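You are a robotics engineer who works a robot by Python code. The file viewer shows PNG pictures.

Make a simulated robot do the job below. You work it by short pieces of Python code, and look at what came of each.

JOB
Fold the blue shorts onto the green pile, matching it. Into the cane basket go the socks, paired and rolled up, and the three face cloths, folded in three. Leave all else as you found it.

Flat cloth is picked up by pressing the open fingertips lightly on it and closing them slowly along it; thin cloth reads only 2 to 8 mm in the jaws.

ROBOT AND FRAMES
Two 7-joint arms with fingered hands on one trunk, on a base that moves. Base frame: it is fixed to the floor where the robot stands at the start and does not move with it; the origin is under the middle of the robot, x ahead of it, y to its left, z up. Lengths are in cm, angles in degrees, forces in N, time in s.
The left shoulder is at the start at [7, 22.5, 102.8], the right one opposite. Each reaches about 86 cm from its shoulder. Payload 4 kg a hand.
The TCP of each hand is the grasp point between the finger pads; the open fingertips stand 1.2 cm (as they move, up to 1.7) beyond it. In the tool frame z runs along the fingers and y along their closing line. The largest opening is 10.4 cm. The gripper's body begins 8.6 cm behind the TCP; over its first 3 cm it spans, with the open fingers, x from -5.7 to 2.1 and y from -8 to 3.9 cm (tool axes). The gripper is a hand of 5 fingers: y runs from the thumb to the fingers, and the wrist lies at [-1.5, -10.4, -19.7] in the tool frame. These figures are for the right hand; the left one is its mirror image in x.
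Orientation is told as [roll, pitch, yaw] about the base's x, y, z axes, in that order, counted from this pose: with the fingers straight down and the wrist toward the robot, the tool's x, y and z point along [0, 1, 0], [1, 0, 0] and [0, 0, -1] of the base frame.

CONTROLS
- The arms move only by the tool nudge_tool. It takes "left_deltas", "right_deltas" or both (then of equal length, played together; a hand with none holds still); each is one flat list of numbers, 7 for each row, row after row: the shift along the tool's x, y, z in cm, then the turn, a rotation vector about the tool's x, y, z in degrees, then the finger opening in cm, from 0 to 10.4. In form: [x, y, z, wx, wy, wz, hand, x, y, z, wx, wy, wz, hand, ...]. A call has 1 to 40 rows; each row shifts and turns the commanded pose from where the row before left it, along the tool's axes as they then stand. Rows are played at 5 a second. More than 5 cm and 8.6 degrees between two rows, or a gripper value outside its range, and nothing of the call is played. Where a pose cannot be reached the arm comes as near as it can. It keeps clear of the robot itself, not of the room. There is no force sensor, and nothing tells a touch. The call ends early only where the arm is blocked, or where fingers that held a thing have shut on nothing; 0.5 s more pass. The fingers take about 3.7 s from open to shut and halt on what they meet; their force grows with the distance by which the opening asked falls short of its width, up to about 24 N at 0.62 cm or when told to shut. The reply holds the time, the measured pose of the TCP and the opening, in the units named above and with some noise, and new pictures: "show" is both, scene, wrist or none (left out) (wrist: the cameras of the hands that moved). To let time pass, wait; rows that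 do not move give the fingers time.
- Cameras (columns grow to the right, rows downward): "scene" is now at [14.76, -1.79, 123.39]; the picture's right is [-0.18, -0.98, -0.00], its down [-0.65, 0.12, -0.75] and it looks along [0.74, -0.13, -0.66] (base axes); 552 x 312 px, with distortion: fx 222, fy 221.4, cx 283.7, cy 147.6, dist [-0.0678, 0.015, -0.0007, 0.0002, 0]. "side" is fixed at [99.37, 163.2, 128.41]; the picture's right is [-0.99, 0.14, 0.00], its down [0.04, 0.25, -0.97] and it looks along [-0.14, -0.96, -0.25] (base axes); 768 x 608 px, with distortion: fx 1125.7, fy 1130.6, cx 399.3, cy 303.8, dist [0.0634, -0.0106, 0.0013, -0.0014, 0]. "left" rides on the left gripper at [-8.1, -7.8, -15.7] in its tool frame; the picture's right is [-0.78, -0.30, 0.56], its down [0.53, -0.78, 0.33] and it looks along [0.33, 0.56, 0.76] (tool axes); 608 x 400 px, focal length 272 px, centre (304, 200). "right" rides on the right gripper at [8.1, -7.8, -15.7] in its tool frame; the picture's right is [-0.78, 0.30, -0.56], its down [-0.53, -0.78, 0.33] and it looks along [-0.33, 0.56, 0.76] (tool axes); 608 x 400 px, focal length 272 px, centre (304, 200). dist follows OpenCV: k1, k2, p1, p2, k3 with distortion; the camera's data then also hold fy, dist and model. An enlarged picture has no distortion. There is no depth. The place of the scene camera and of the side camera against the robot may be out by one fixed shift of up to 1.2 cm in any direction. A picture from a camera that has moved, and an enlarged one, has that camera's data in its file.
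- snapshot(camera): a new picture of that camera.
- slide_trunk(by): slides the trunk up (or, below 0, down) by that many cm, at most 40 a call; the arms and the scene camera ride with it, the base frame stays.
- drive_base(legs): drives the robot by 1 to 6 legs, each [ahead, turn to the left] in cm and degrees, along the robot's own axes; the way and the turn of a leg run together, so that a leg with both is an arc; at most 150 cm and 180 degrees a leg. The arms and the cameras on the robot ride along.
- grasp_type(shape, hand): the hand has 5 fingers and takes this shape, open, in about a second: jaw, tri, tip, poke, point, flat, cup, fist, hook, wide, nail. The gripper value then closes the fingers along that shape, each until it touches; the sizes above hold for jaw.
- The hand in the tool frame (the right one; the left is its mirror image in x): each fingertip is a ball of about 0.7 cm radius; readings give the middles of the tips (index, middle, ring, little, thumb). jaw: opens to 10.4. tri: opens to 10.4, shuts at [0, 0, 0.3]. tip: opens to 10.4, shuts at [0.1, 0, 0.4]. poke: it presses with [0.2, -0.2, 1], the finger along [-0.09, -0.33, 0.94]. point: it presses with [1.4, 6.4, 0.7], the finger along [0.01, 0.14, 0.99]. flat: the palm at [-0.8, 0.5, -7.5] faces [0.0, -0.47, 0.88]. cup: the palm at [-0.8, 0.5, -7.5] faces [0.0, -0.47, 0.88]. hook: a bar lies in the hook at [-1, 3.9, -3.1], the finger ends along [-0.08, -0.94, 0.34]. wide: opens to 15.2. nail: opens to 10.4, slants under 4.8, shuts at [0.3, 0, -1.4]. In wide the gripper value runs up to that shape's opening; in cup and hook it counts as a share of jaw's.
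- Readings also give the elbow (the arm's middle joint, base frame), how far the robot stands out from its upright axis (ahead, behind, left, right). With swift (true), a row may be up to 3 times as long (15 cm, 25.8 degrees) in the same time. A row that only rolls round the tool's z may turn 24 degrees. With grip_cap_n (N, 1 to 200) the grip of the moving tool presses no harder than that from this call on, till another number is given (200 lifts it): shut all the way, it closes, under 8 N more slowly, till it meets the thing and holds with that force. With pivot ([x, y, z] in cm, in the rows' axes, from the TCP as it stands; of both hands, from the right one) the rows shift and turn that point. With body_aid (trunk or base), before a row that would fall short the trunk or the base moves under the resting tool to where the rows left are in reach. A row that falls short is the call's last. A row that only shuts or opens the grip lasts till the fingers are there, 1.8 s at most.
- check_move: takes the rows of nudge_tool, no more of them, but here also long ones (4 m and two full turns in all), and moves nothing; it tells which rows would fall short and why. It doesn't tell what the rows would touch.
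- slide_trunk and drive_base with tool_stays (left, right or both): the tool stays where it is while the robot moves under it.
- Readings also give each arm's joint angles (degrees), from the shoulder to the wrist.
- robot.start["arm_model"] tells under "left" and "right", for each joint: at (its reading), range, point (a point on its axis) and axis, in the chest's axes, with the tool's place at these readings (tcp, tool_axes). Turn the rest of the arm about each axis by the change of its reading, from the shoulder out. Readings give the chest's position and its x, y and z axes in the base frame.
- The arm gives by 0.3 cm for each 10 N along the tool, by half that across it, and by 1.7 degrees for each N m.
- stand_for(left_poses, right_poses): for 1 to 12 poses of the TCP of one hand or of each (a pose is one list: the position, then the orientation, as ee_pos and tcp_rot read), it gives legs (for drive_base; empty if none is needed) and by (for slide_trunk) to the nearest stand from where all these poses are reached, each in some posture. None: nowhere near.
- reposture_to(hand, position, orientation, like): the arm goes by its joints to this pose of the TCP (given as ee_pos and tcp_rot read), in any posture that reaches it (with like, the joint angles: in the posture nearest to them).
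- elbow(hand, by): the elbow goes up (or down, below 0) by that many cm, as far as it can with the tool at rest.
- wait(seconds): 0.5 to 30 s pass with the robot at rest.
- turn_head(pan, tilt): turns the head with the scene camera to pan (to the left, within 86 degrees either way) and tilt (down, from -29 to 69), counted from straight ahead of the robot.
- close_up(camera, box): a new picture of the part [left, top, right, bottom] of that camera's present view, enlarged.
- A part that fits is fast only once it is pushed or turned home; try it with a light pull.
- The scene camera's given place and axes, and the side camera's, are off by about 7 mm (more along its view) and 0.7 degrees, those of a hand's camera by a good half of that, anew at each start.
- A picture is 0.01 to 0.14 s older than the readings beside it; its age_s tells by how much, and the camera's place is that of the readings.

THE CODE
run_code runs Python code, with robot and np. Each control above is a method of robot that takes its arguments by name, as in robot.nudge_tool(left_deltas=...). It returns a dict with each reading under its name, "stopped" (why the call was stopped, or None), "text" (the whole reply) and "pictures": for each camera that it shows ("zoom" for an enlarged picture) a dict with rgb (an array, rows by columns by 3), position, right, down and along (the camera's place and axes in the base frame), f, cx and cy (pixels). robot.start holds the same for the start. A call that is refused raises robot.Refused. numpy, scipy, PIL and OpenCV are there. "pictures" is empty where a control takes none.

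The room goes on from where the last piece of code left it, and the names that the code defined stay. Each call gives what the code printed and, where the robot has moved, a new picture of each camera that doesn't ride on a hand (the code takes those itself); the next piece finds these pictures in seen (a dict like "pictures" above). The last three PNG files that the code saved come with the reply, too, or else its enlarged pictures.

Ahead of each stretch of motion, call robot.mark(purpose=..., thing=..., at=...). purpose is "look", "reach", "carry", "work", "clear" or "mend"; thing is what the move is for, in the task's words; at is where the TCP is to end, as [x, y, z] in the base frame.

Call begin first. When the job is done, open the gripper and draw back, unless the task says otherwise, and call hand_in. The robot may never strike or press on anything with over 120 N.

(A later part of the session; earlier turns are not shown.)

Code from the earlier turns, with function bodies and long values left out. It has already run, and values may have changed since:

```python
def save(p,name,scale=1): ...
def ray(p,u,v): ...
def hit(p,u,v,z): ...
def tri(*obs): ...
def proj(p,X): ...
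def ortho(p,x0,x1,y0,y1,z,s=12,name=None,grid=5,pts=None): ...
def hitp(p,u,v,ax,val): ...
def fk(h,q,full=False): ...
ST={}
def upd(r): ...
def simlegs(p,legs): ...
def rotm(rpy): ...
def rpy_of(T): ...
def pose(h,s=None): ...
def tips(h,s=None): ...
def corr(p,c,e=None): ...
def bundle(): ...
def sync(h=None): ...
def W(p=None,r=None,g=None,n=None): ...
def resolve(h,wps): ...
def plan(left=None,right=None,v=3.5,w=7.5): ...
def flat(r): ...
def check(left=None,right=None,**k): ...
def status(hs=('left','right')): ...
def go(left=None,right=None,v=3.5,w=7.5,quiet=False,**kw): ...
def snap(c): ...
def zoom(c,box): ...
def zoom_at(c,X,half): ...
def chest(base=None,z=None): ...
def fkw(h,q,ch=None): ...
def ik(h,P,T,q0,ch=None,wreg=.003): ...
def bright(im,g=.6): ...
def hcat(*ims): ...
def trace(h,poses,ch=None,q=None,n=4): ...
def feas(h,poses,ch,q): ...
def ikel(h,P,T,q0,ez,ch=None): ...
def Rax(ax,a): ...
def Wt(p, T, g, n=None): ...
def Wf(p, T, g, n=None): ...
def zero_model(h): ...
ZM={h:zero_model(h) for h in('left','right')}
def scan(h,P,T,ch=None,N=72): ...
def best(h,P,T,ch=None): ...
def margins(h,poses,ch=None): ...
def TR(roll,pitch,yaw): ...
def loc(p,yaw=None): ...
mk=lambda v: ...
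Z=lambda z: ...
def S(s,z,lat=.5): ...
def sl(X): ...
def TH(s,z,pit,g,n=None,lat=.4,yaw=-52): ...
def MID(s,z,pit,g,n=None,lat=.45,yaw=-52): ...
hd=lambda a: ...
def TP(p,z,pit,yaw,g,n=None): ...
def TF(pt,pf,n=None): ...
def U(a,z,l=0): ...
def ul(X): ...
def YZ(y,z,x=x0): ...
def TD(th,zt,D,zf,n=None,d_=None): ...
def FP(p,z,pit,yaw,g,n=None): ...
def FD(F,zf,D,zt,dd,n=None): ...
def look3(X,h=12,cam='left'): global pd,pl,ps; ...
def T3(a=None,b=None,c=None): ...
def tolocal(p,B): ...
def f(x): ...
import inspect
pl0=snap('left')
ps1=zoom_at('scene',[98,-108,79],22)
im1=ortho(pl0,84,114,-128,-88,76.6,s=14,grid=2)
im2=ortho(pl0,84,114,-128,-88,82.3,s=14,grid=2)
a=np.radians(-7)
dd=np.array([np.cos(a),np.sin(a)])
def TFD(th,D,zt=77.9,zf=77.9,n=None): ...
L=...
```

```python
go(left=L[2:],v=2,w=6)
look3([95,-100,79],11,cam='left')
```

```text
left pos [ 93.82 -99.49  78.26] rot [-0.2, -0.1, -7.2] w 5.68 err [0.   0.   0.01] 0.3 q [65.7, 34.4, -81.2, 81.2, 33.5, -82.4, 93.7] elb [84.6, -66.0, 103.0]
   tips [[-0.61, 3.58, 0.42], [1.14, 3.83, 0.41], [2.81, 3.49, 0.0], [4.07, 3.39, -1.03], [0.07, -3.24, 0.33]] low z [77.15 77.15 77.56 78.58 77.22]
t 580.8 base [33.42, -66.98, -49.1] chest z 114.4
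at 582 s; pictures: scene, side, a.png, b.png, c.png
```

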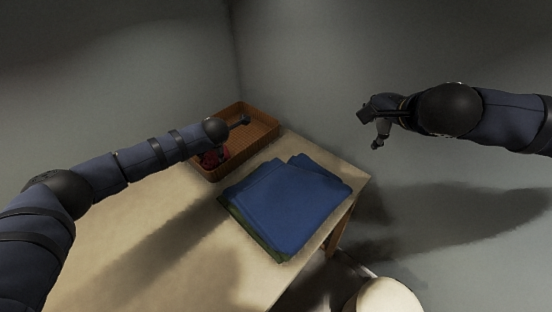

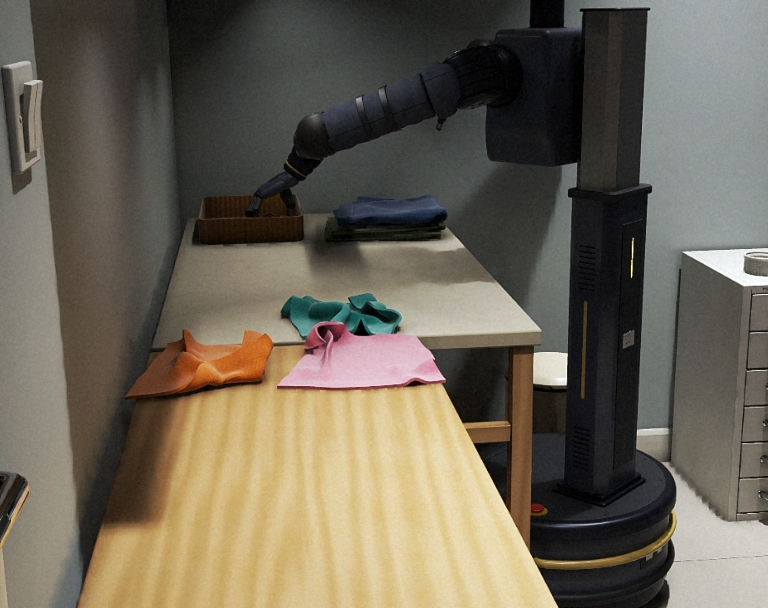

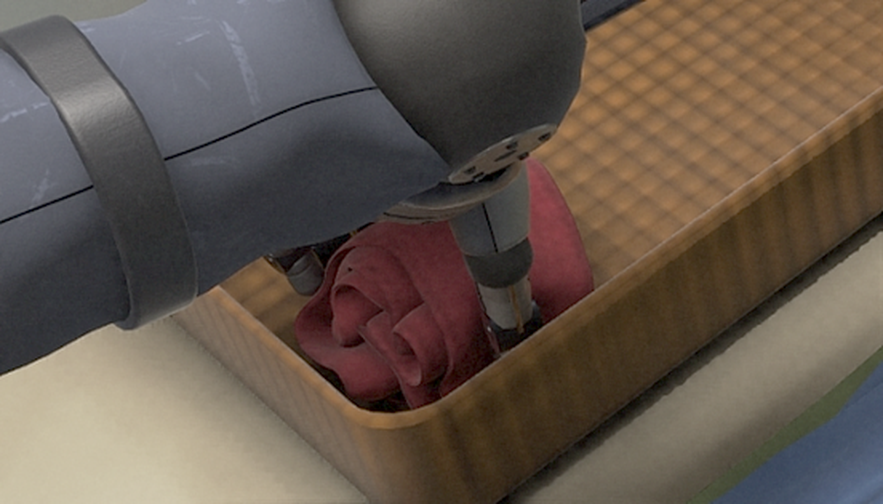

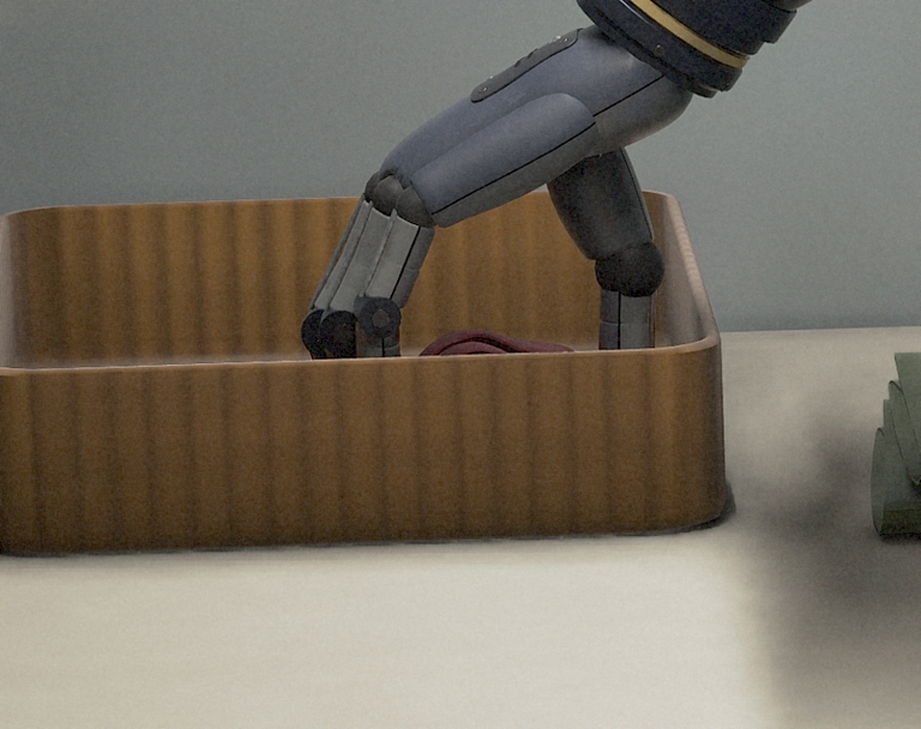

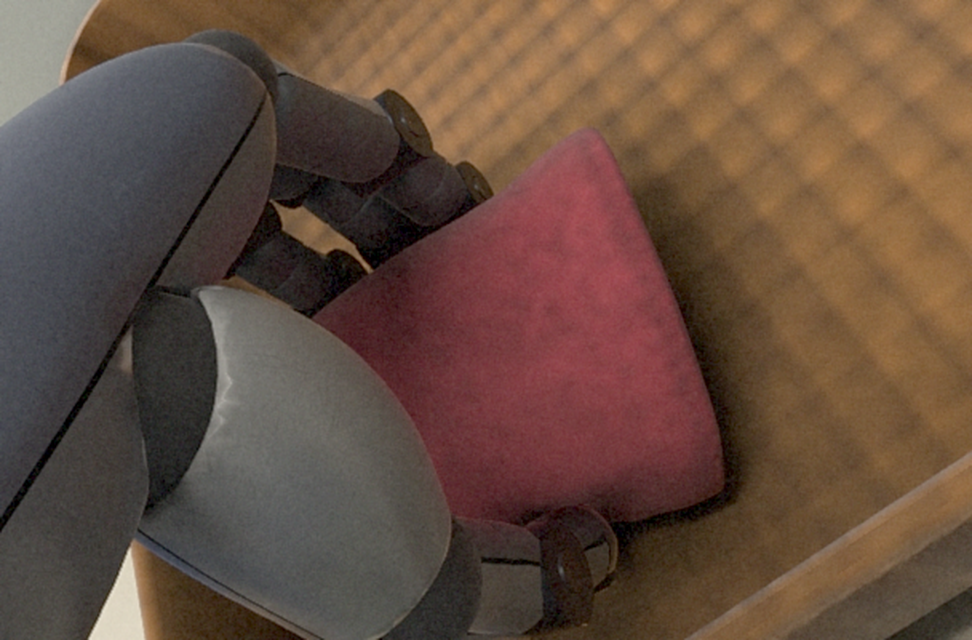

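```python
robot.mark(purpose='clear',thing='socks',at=[92,-98,94])
L=[TFD([89.8,-99.0],9.9,n=5),TFD([89.7,-99.0],10.1,83.5,83.5,4),W([92.5,-98.5,93],[0,-3,-15],7.5,4)]
go(left=L,v=2.5,w=6)
look3([94,-100,79],11,cam='left')
```

```text
left pos [ 92.47 -98.46  93.04] rot [0.0, -2.8, -14.9] w 7.59 err [-0.03  0.04  0.04] 0.2 q [76.9, 41.1, -75.7, 97.0, 40.9, -94.0, 84.2] elb [86.8, -63.6, 108.9]
   tips [[-0.68, 4.37, 0.38], [1.03, 4.38, 0.39], [2.83, 4.53, 0.07], [4.3, 4.71, -1.45], [-0.03, -4.27, 0.39]] low z [92.17 92.16 92.49 94.02 91.74]
t 585.2 base [33.42, -66.98, -49.1] chest z 114.38
at 585 s; pictures: scene, side, a.png, b.png, c.png
```

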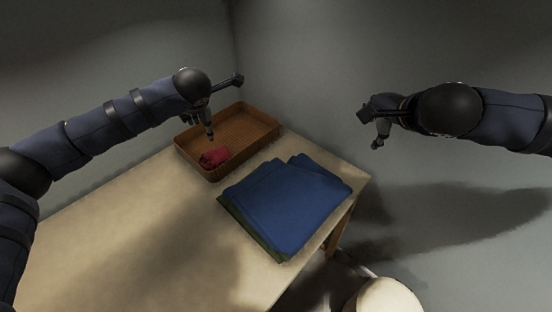

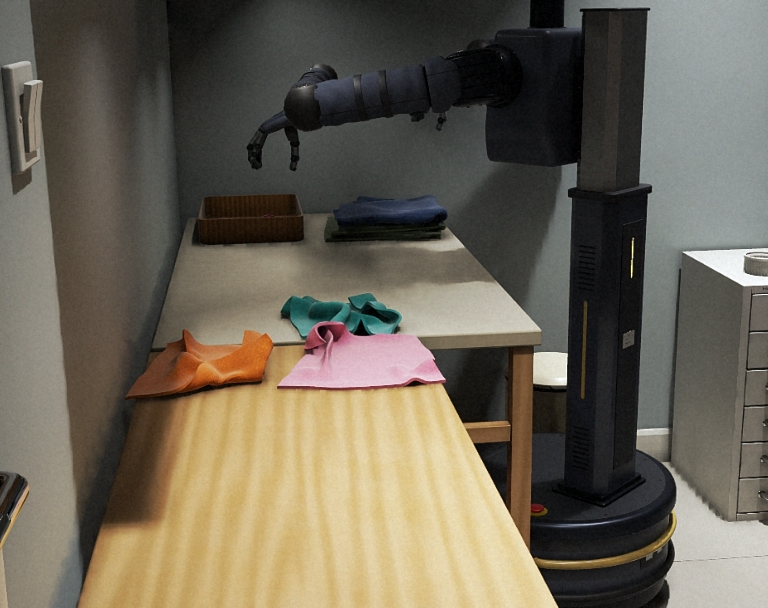

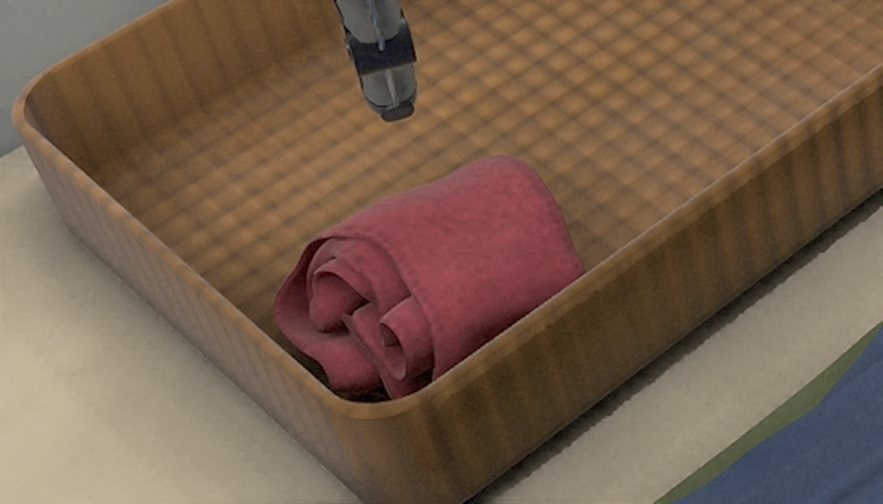

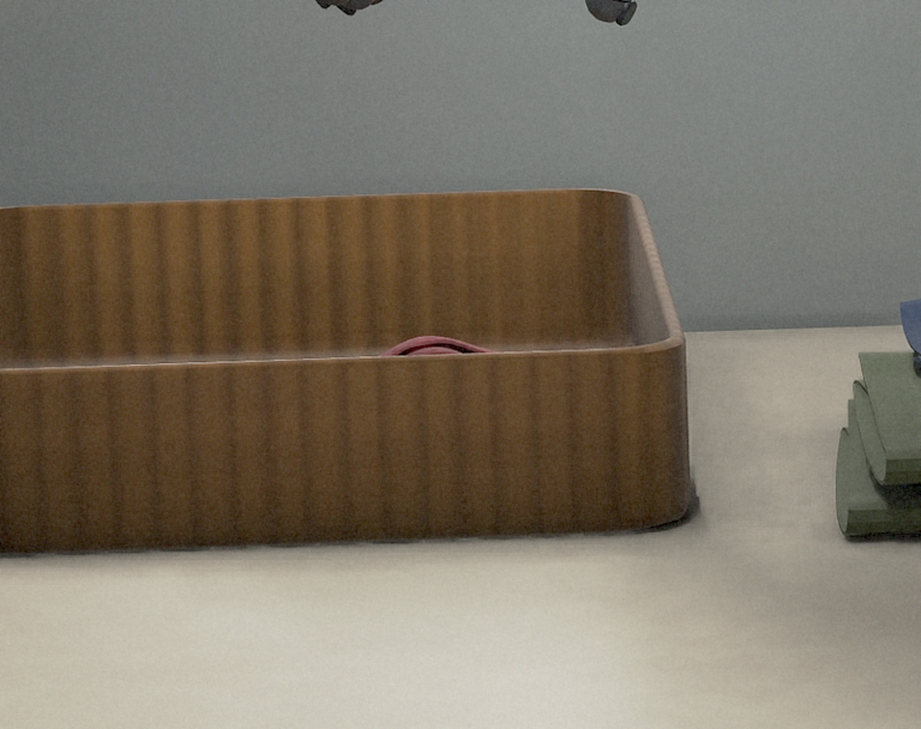

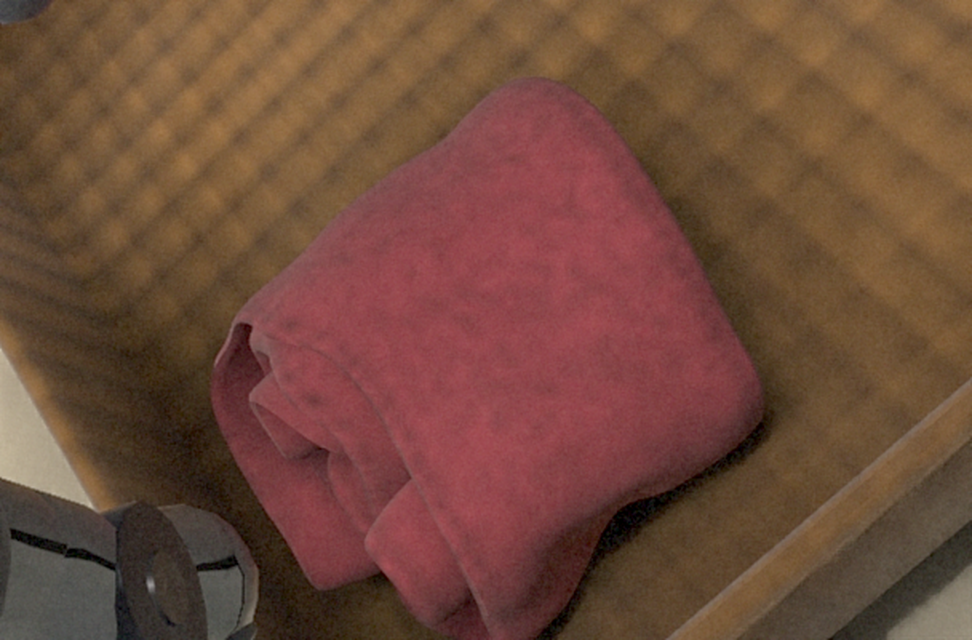

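```python
pl0=snap('left')
im1=ortho(pl0,84,114,-128,-88,79,s=14,grid=2)
save(bright(im1),'c.png',1)
pdA=zoom('side',[260,280,460,400]);save(bright(pdA['rgb'],0.8),'a.png',1.5)
pdB=zoom('side',[110,310,290,410]);save(bright(pdB['rgb'],0.8),'b.png',1.5)
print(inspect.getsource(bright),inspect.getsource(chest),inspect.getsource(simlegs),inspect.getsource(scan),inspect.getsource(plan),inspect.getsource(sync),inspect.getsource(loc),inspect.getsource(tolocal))
```

```text
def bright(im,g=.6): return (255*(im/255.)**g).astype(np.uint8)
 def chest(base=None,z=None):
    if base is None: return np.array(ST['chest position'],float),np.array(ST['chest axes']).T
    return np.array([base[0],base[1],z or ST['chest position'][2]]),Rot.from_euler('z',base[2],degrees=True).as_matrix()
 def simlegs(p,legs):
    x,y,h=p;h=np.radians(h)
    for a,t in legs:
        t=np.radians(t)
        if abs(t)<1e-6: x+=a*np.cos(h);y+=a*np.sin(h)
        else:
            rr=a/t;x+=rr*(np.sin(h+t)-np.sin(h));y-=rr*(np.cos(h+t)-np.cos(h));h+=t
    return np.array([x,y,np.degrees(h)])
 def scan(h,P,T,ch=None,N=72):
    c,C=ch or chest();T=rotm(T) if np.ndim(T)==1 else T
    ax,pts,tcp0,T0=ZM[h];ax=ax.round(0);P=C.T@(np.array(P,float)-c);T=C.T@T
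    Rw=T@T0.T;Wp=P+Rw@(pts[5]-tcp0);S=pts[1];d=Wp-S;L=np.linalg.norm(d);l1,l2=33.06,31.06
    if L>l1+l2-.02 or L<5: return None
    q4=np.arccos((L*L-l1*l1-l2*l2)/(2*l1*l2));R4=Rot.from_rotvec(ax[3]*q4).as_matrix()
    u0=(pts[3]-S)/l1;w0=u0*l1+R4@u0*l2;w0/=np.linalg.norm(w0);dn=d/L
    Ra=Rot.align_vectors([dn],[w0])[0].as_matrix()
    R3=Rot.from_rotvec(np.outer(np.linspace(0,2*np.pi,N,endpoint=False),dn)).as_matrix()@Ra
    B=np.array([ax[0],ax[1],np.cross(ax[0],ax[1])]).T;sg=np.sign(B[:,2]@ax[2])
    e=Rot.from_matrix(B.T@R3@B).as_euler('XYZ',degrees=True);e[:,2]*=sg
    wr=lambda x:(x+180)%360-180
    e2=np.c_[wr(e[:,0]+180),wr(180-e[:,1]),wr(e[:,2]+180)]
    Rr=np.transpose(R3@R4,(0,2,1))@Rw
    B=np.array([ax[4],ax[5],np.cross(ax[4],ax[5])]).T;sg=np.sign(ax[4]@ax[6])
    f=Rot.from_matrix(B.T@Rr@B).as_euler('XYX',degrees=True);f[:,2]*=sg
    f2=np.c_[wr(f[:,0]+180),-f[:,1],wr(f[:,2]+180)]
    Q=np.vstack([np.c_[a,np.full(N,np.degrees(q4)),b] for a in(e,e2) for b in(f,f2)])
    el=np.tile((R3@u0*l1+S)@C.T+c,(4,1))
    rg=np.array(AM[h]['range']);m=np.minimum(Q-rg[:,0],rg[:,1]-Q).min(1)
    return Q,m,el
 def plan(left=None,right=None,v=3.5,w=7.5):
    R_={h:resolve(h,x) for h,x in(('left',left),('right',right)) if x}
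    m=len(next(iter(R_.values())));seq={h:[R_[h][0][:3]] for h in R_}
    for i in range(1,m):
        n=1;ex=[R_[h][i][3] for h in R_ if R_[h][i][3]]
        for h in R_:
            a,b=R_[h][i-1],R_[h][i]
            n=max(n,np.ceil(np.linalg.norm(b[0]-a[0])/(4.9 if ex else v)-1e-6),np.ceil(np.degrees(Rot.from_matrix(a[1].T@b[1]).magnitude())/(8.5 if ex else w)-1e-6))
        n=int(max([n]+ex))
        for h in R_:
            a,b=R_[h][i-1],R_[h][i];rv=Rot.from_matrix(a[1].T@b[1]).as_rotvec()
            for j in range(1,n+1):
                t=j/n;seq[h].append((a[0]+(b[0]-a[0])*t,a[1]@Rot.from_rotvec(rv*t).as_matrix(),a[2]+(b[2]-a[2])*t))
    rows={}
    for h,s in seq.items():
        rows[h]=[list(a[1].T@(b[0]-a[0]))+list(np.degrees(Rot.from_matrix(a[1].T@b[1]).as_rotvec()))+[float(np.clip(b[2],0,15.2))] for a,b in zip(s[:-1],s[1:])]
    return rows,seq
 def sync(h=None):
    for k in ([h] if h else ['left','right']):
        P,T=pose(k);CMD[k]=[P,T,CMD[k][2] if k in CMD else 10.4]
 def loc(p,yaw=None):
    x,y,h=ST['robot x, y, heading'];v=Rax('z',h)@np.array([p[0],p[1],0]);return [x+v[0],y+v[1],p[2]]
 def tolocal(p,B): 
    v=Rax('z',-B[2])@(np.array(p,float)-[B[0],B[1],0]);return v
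at 585 s; pictures: c.png, a.png, b.png
```

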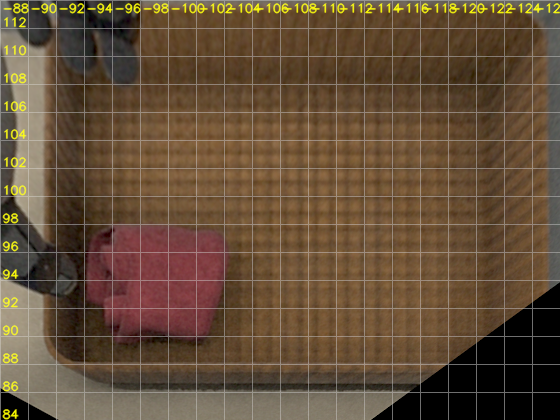

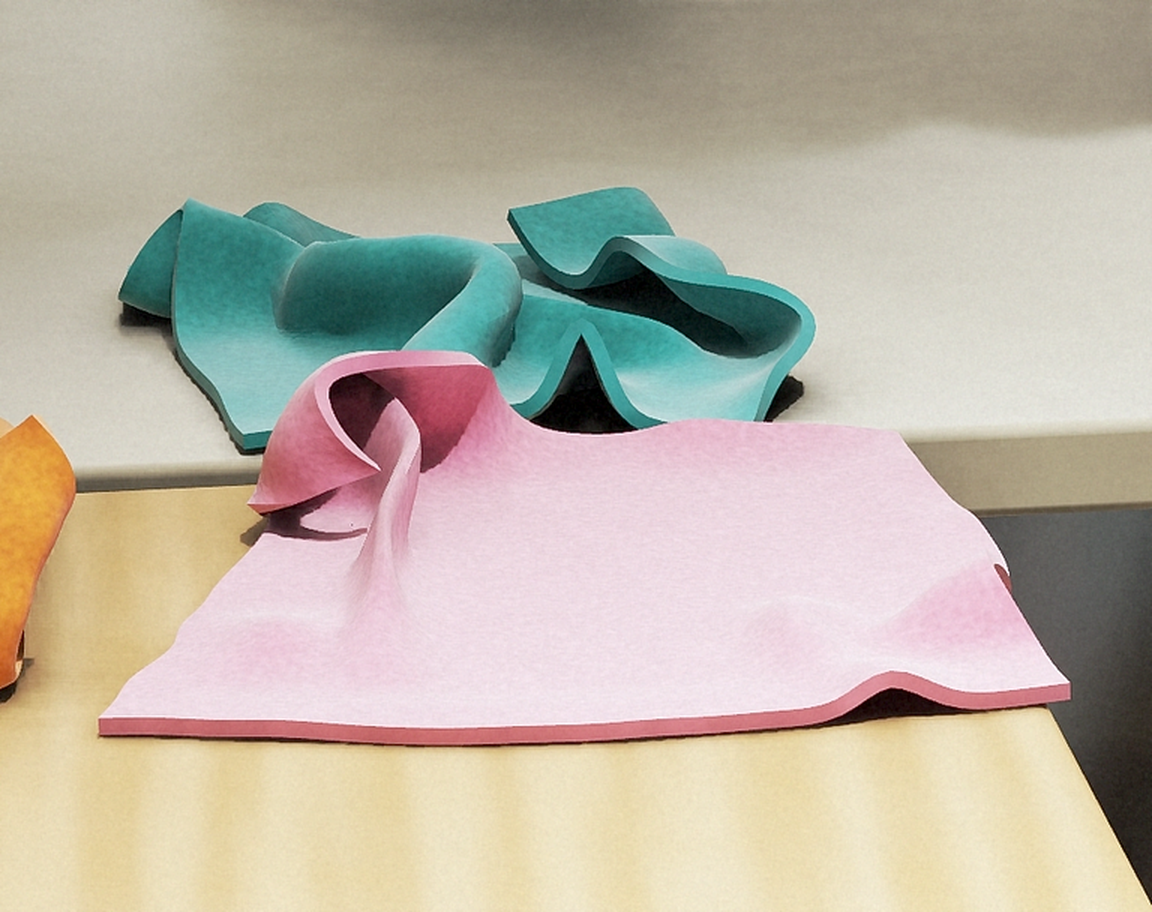

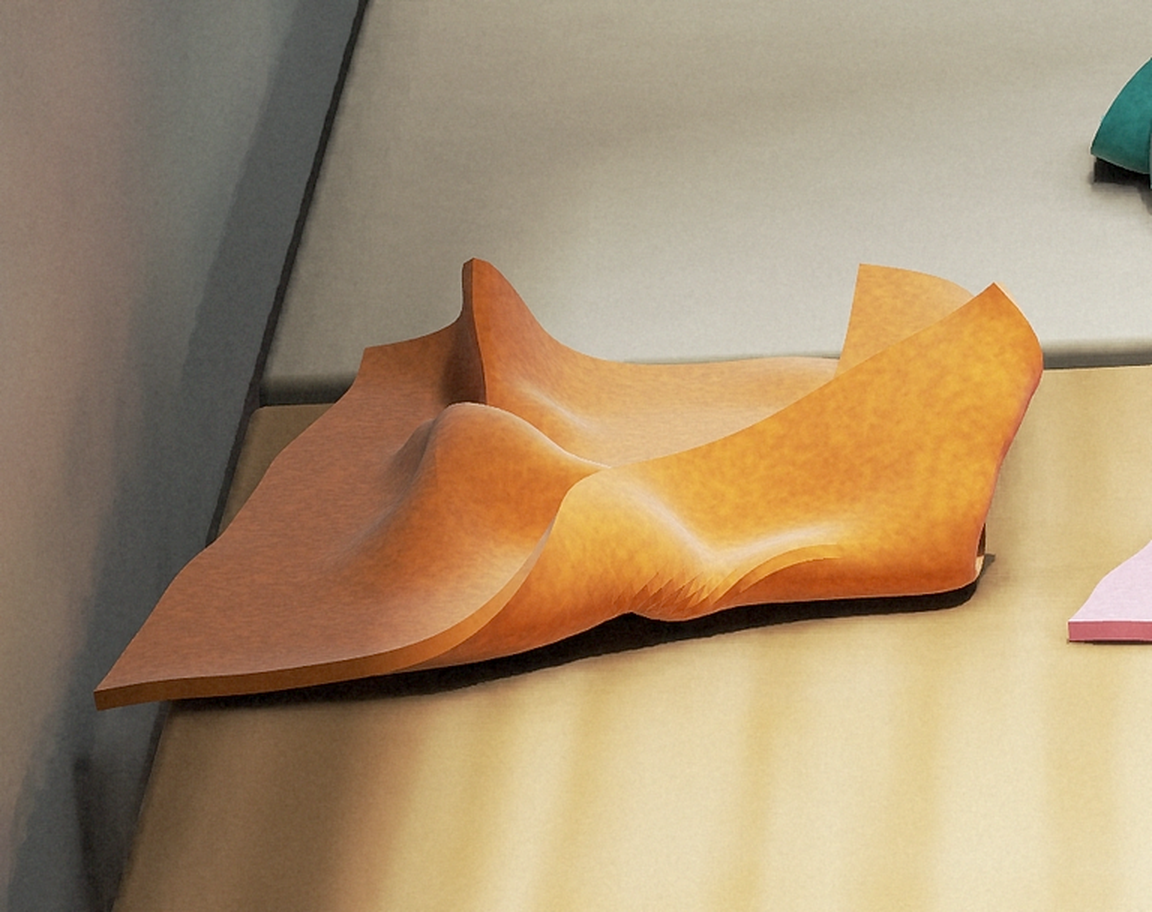

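```python
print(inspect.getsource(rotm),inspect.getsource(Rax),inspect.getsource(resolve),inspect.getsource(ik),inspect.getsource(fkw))
print(ZM['left'][1].round(1), ST['chest position'])
def HT(h,pit,yaw=0,roll=7,toe=5):
    """hand frame for the two-handed pinch: leaned outward so that the cameras clear; yaw = direction of the pair"""
    s=1 if h=='left' else -1
    return Rax('z',yaw)@Rax('y',pit)@Rax('z',-s*toe)@Rax('x',-s*roll)@rotm([0,0,0])
for h,s in(('left',1),('right',-1)):
    T=HT(h,0);print(h,'cam',(T@[-s*8.1,-7.8,-15.7]).round(1),'wrist',(T@[s*1.5,-10.4,-19.7]).round(1),'tips',[(T@np.array([-s*a,2.7,b])).round(2) for a,b in((.6,.38),(-1.1,.42),(-2.8,0))])
keys=[(99.5,95,-10),(106.5,86.5,-25),(104,84,-30),(101,79.5,-35),(107,79,-25)]
for B in [(40,-66,-25),(42,-66,-25),(42,-66,-20),(42,-63,-27),(42,-66,-30),(38,-66,-22)]:
  for cz in (104,110):
    ch=chest(B,cz)
    print(B,cz,[[best(h,[x,y,z],HT(h,p),ch)[0] for x,z,p in keys] for h,y in(('left',-100),('right',-117))])
```

```text
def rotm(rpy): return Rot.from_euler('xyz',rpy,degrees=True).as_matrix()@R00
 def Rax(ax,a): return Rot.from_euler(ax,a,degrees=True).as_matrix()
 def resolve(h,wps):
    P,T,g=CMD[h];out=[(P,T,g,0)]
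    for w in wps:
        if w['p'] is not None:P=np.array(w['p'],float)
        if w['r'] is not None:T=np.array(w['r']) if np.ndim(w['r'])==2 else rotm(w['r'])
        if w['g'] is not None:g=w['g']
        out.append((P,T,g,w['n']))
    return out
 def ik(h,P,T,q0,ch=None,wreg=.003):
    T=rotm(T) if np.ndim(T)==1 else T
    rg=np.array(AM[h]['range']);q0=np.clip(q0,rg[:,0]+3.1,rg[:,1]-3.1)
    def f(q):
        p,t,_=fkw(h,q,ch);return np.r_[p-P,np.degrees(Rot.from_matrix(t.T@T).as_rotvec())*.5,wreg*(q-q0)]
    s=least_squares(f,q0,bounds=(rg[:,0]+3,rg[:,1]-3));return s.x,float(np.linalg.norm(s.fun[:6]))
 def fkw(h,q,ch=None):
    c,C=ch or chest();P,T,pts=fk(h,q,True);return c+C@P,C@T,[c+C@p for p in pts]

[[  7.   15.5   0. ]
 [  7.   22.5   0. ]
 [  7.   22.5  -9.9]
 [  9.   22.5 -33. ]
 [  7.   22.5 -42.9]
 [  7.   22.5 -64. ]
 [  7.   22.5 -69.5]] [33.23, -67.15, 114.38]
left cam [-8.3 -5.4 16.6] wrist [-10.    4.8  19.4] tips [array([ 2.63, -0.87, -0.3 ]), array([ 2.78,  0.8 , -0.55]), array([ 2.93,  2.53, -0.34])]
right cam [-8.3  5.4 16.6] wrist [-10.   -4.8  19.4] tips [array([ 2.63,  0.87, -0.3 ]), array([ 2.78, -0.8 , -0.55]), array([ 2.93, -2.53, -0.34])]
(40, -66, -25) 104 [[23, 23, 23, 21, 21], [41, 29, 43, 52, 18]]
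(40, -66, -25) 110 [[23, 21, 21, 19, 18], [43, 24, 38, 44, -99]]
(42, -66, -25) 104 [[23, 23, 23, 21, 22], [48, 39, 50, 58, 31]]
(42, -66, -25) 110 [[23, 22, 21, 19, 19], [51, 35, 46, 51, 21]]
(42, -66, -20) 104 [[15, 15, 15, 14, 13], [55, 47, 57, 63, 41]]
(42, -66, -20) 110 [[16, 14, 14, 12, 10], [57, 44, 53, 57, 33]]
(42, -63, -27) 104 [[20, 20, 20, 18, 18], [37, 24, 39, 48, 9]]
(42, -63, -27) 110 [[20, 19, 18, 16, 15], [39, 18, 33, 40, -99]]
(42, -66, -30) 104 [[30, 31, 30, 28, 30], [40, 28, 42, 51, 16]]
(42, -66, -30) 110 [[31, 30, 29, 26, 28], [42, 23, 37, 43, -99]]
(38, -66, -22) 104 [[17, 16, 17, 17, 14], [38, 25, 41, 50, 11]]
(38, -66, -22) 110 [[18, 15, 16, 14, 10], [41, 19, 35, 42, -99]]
at 585 s; pictures: none, as the robot has not moved
```

```python
for B in [(41,-48,25),(41,-48,32),(41,-48,40),(41,-52,30),(41,-56,30),(41,-56,38),(41,-60,35),(41,-64,35)]:
    ch=chest(B,107)
    print(B,'pink',[best(h,[80.5,y,77.3],HT(h,0),ch)[0] for h,y in(('left',9),('right',-7.5))],'orange',[best(h,[x,y,80],HT(h,-25,10),ch)[0] for h,x,y in(('left',98,10),('right',100,-8))])
B=(41,-50,33);ch=chest(B,107)
for h,y in(('left',9),('right',-7.5)): print(best(h,[80.5,y,77.3],HT(h,0),ch))
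from scipy.optimize import least_squares
p0=np.array(ST['robot x, y, heading']);print(p0)
def solve2(p0,B,init):
    f=lambda v:np.r_[simlegs(p0,[(v[0],v[1]),(v[2],v[3])])-np.array(B),.01*(np.array(v)-init)]
    s=least_squares(f,init);return s.x.round(1)
for init in ([-5,50,20,30],[0,110,19,-30],[-12,60,22,20]):
    v=solve2(p0,B,init);print(v,simlegs(p0,[v[:2]]).round(1),simlegs(p0,[v[:2],v[2:]]).round(1))
```

```text
(41, -48, 25) pink [63, 6] orange [51, 15]
(41, -48, 32) pink [61, 15] orange [40, 26]
(41, -48, 40) pink [54, 25] orange [20, 38]
(41, -52, 30) pink [56, 4] orange [29, 14]
(41, -56, 30) pink [44, -6] orange [-99, 1]
(41, -56, 38) pink [29, 8] orange [-99, 18]
(41, -60, 35) pink [7, -13] orange [-99, -99]
(41, -64, 35) pink [-99, -99] orange [-99, -99]
(58, array([ 68.,  47., -71.,  60., 101., -56., -33.]), array([41.,  4., 99.]))
(13, array([ 74., -10., -88.,  62.,  36., -88., 105.]), array([ 81., -42.,  98.]))
[ 33.42 -66.98 -49.1 ]
[-21.7  52.4  28.6  29.7] [ 14.1 -58.8   3.3] [ 41. -50.  33.]
[-10.2 112.6  24.5 -30.5] [ 24.9 -68.1  63.5] [ 41. -50.  33.]
[-20.3  61.8  28.3  20.3] [ 15.1 -60.9  12.7] [ 41. -50.  33.]
at 585 s; pictures: none, as the robot has not moved
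```

```python
BL=(41,-48.5,39)
v=solve2(p0,BL,[-16,78,26,10]);print(v,simlegs(p0,[v[:2]]).round(1))
robot.mark(purpose='reach',thing='pink face cloth',at=[74.5,10,93])
r=upd(robot.drive_base(legs=[[float(v[0]),float(v[1])],[float(v[2]),float(v[3])]]));print(r['stopped']);sync();status(['left','right'])
ps=zoom_at('scene',[92,-8,77],36);save(bright(ps['rgb'],.8),'a.png',1.8)
ortho(ps,65,120,-40,20,76.5,s=16,name='b.png')
```

```text
[-17.2  78.2  28.1   9.9] [ 17.8 -64.2  29.1]
None
left pos [74.42  9.14 93.08] rot [0.0, -2.9, 72.8] w 7.72 err [0. 0. 0.] 0.0 q [76.8, 41.1, -75.5, 96.9, 40.9, -94.0, 84.1] elb [39.4, 4.9, 108.9]
   tips [[-0.67, 4.45, 0.33], [1.13, 4.52, 0.38], [2.83, 4.53, 0.07], [4.3, 4.71, -1.45], [-0.07, -4.54, 0.31]] low z [92.28 92.23 92.54 94.07 91.84]
right pos [ 93.81 -30.3  100.09] rot [0.0, -14.0, 41.8] w 5.87 err [0. 0. 0.] 0.0 q [99.1, 58.4, -95.5, 129.0, 46.0, -71.7, 76.3] elb [92.0, -71.3, 117.2]
   tips [[0.59, 3.67, 0.44], [-1.07, 3.67, 0.4], [-2.79, 3.73, 0.03], [-4.3, 3.92, -1.24], [-0.1, -3.79, 0.31]] low z [ 99.85  99.89 100.26 101.54  98.17]
t 591.1 base [40.87, -48.74, 38.8] chest z 114.38
at 591 s; pictures: scene, side, a.png, b.png
```

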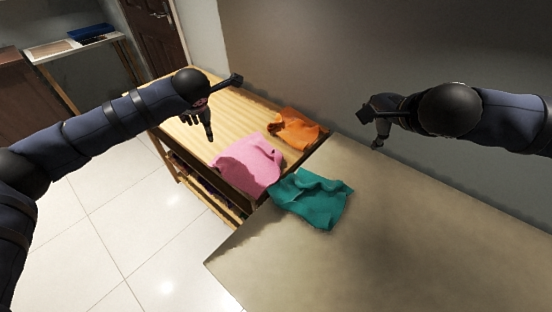

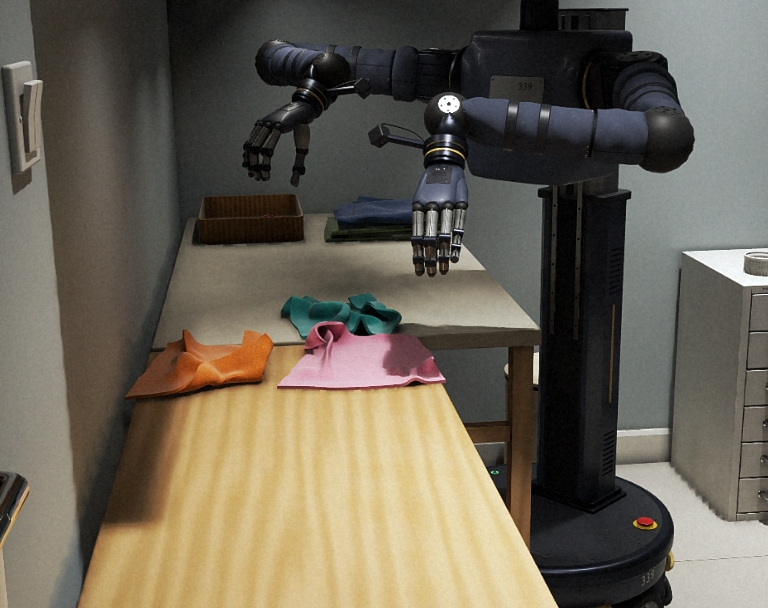

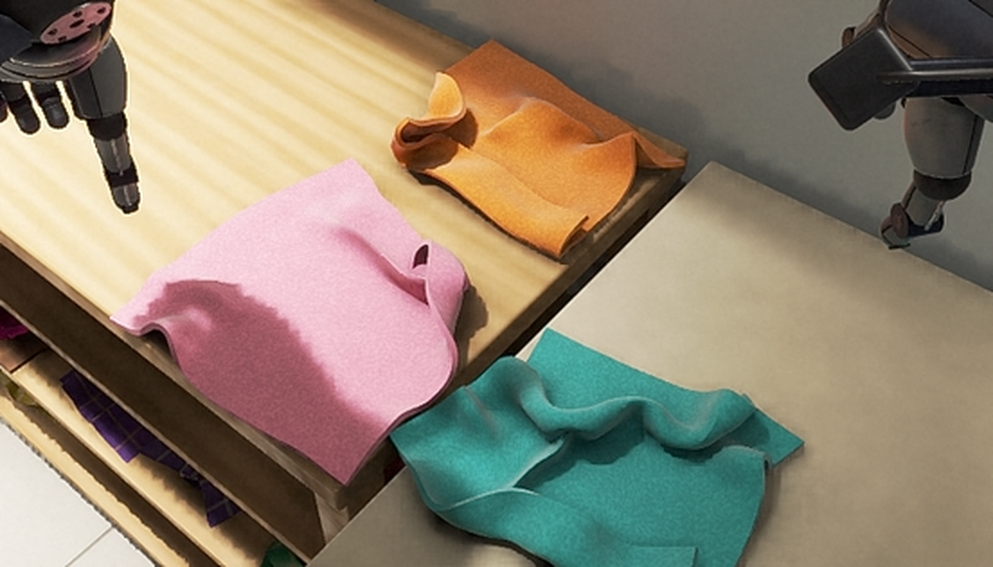

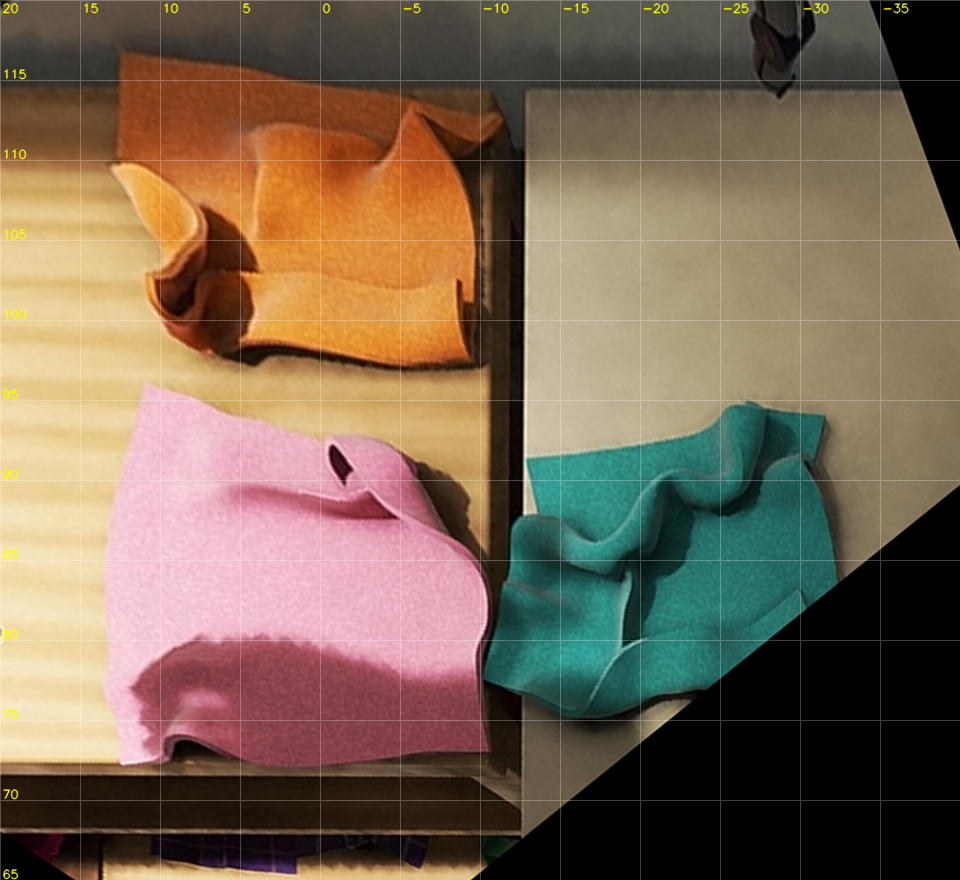

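```python
pa=zoom_at('scene',[86,-2,78],16);save(bright(pa['rgb'],.9),'a.png',1.8)
pr=snap('right');pl0=snap('left');save(hcat(bright(pl0['rgb'],.8),bright(pr['rgb'],.8)),'b.png',1.2)
pb=zoom_at('side',[89,-4,79],9);save(bright(pb['rgb'],1.1),'c.png',1.2)
```

```text
at 591 s; pictures: a.png, b.png, c.png
```

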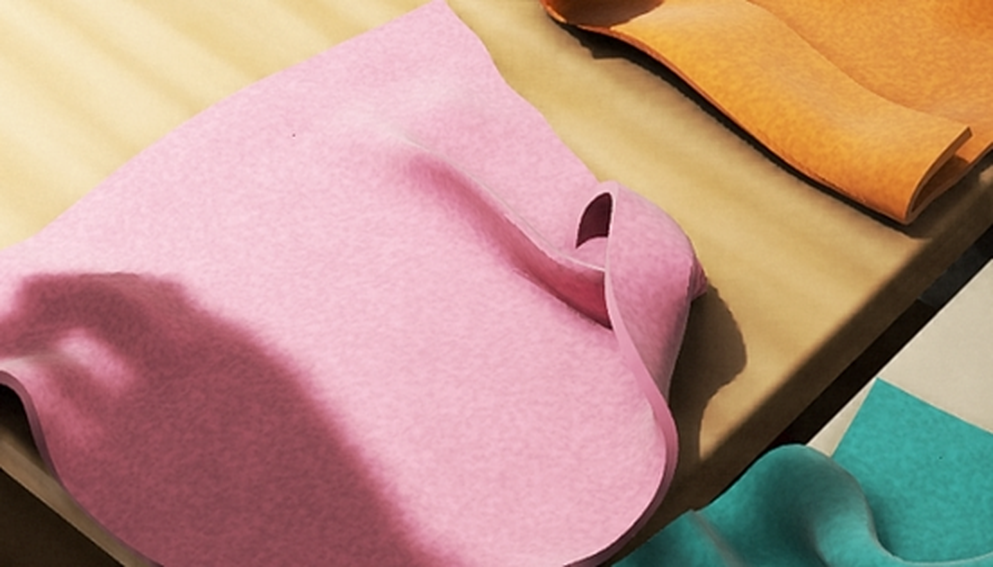

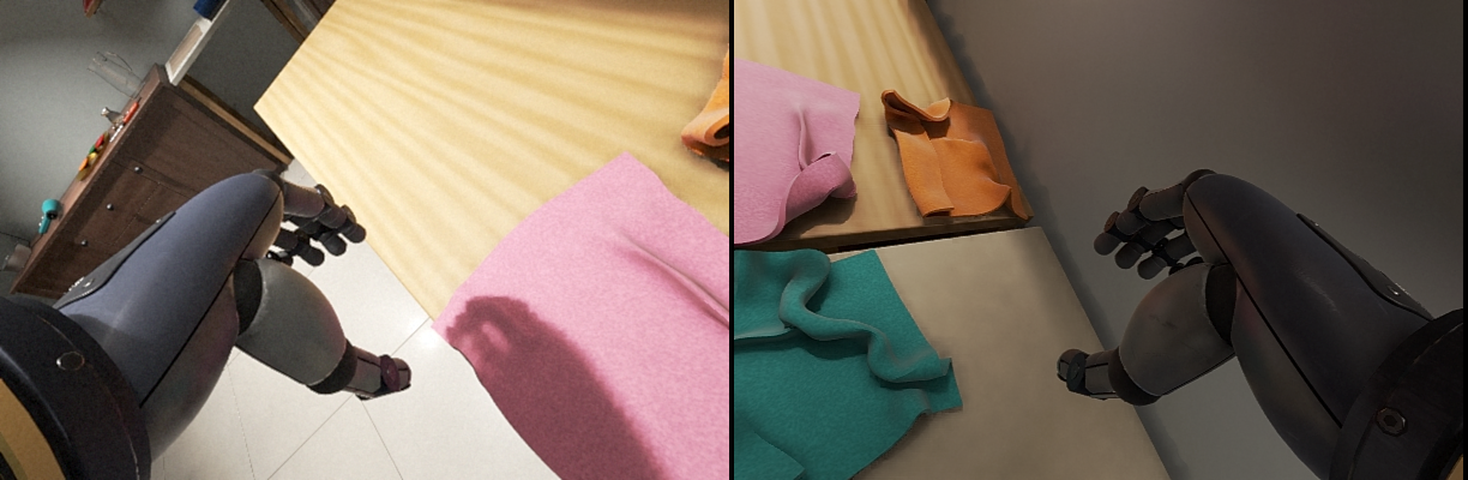

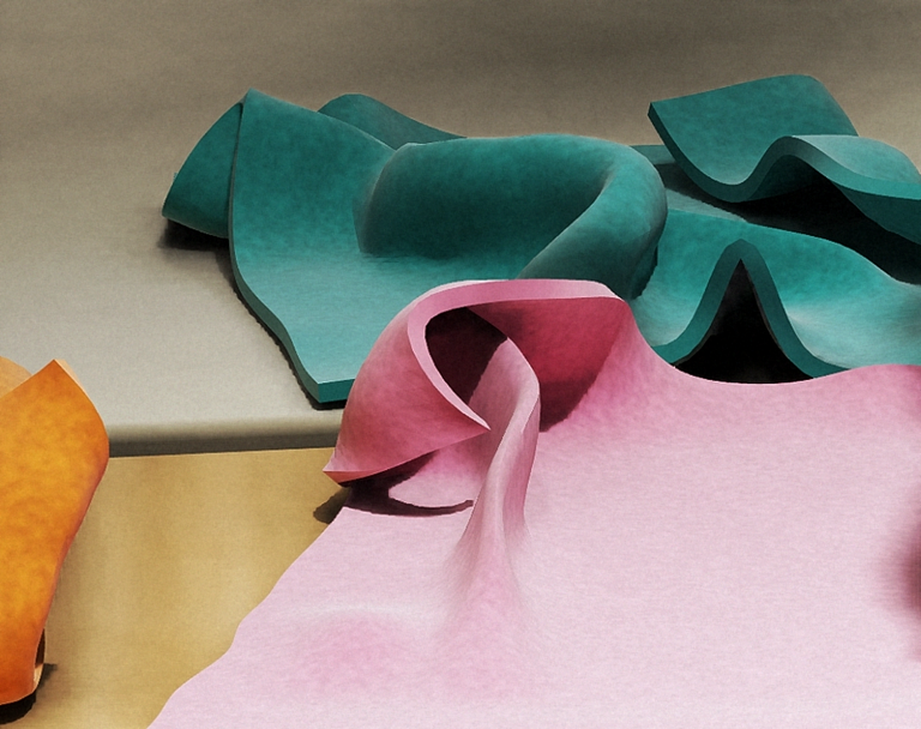

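```python
robot.mark(purpose='reach',thing='pink face cloth',at=[80.2,9.6,77.3])
r=upd(robot.slide_trunk(by=-7));sync();status(['left','right'])
Lw=[W([80.2,9.7,84],HT('left',-2.5),3.8)];Rw=[W([80.6,-7.3,84],HT('right',-2.5),3.8)]
trace('left',[(Lw[0]['p'],Lw[0]['r'])]);trace('right',[([84,-13,90],HT('right',-6,12)),(Rw[0]['p'],Rw[0]['r'])])
Lw=[W([78.5,10.5,86],HT('left',-2.5,22),5)]+Lw;Rw=[W([84,-13,90],HT('right',-6,12),4.5)]+Rw
check(left=Lw+[W([80.2,9.7,77.2])],right=Rw+[W([80.6,-7.3,77.2])])
```

```text
left pos [74.46  9.14 86.2 ] rot [0.0, -2.9, 72.8] w 7.72 err [0. 0. 0.] 0.0 q [77.3, 41.1, -75.7, 97.0, 41.2, -94.1, 84.2] elb [39.4, 4.9, 102.0]
   tips [[-0.67, 4.45, 0.33], [1.13, 4.52, 0.38], [2.83, 4.53, 0.07], [4.3, 4.71, -1.45], [-0.07, -4.54, 0.31]] low z [85.4  85.35 85.66 87.19 84.96]
right pos [ 93.87 -30.25  93.14] rot [0.0, -14.1, 41.8] w 5.87 err [0. 0. 0.] 0.0 q [99.8, 58.4, -95.9, 128.9, 46.4, -71.6, 76.3] elb [92.0, -71.3, 110.3]
   tips [[0.59, 3.67, 0.44], [-1.07, 3.67, 0.4], [-2.79, 3.73, 0.03], [-4.3, 3.92, -1.24], [-0.1, -3.79, 0.31]] low z [92.91 92.95 93.32 94.6  91.22]
t 592.6 base [40.87, -48.74, 38.8] chest z 107.23
left [80.2, 9.7, 84] q [ 71.  38. -62.  66.  91. -63. -23.] err 0.0 elb [40.  4. 99.] wr [ 69.  14. 103.]
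right [84, -13, 90] q [ 94.  14. -93. 101.  51. -96. 109.] err 0.0 elb [ 90. -47. 109.] wr [ 73. -20. 108.]
right [80.6, -7.3, 84] q [ 87.  -1. -95.  82.  50. -98. 118.] err 0.0 elb [ 84. -39. 106.] wr [ 70. -12. 103.]
13 rows: every row is in reach
left fingertips at the last pose, as now bent (base frame): [[84.5, 8.7, 76.9], [84.8, 10.4, 76.7], [84.9, 12.1, 76.8], [85.2, 13.7, 78.1], [75.7, 10.1, 76.5]]
right fingertips at the last pose, as now bent (base frame): [[84.2, -6.3, 77.0], [84.4, -8.0, 76.8], [84.5, -9.7, 77.0], [84.8, -11.4, 78.0], [76.8, -7.6, 76.7]]
at 593 s; pictures: scene, side
```

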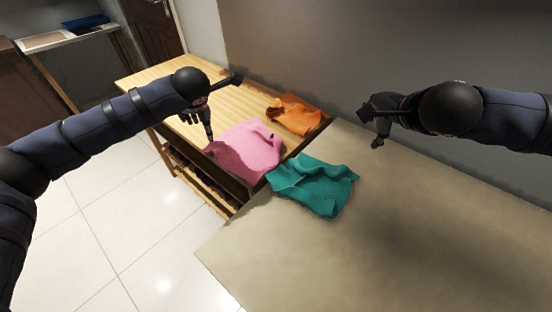

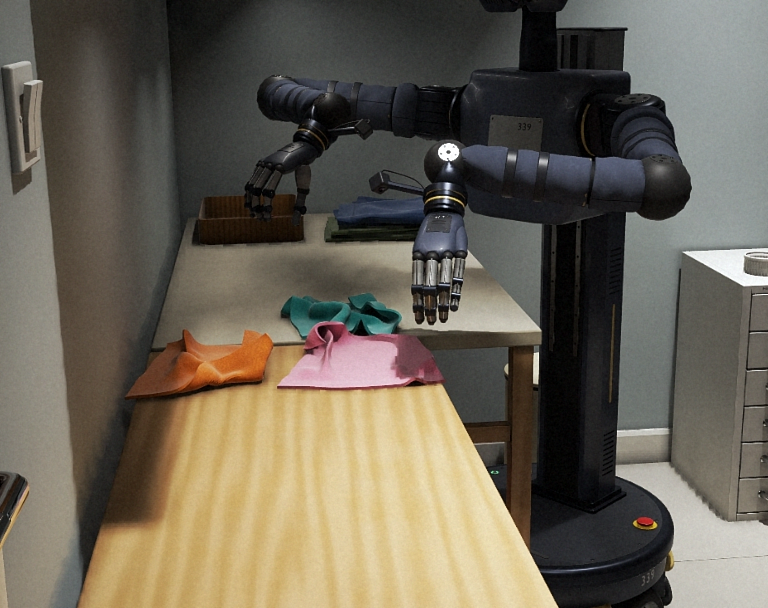

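```python
go(left=Lw,right=Rw,v=3.5,w=8)
pl0=snap('left');pr0=snap('right')
im1=ortho(pl0,68,100,-15,17,76.4,s=18,grid=2);im2=ortho(pr0,68,100,-15,17,76.4,s=18,grid=2)
save(hcat(im1,im2),'a.png',1)
save(hcat(pl0['rgb'],pr0['rgb']),'b.png',1.2)
```

```text
left pos [80.19  9.77 83.84] rot [-7.1, -2.6, -5.0] w 3.83 err [-0.01  0.07 -0.16] 0.3 q [72.7, 39.2, -66.2, 66.0, 93.8, -61.3, -23.0] elb [40.0, 4.4, 100.2]
   tips [[-0.65, 2.57, 0.33], [1.14, 2.57, 0.26], [2.82, 2.72, 0.09], [4.27, 2.71, -1.21], [0.05, -2.61, 0.3]] low z [83.01 82.86 82.83 83.94 82.72]
right pos [80.53 -7.3  83.86] rot [6.5, -2.5, 4.9] w 3.89 err [-0.07  0.   -0.14] 0.3 q [86.7, -1.2, -94.2, 81.8, 49.5, -98.6, 117.8] elb [84.3, -39.3, 105.4]
   tips [[0.59, 2.55, 0.39], [-1.04, 2.59, 0.41], [-2.66, 2.7, 0.14], [-4.32, 2.83, -1.19], [-0.01, -2.66, 0.27]] low z [82.95 82.75 82.84 83.98 82.77]
t 595.2 base [40.86, -48.75, 38.8] chest z 107.4
at 595 s; pictures: scene, side, a.png, b.png
```

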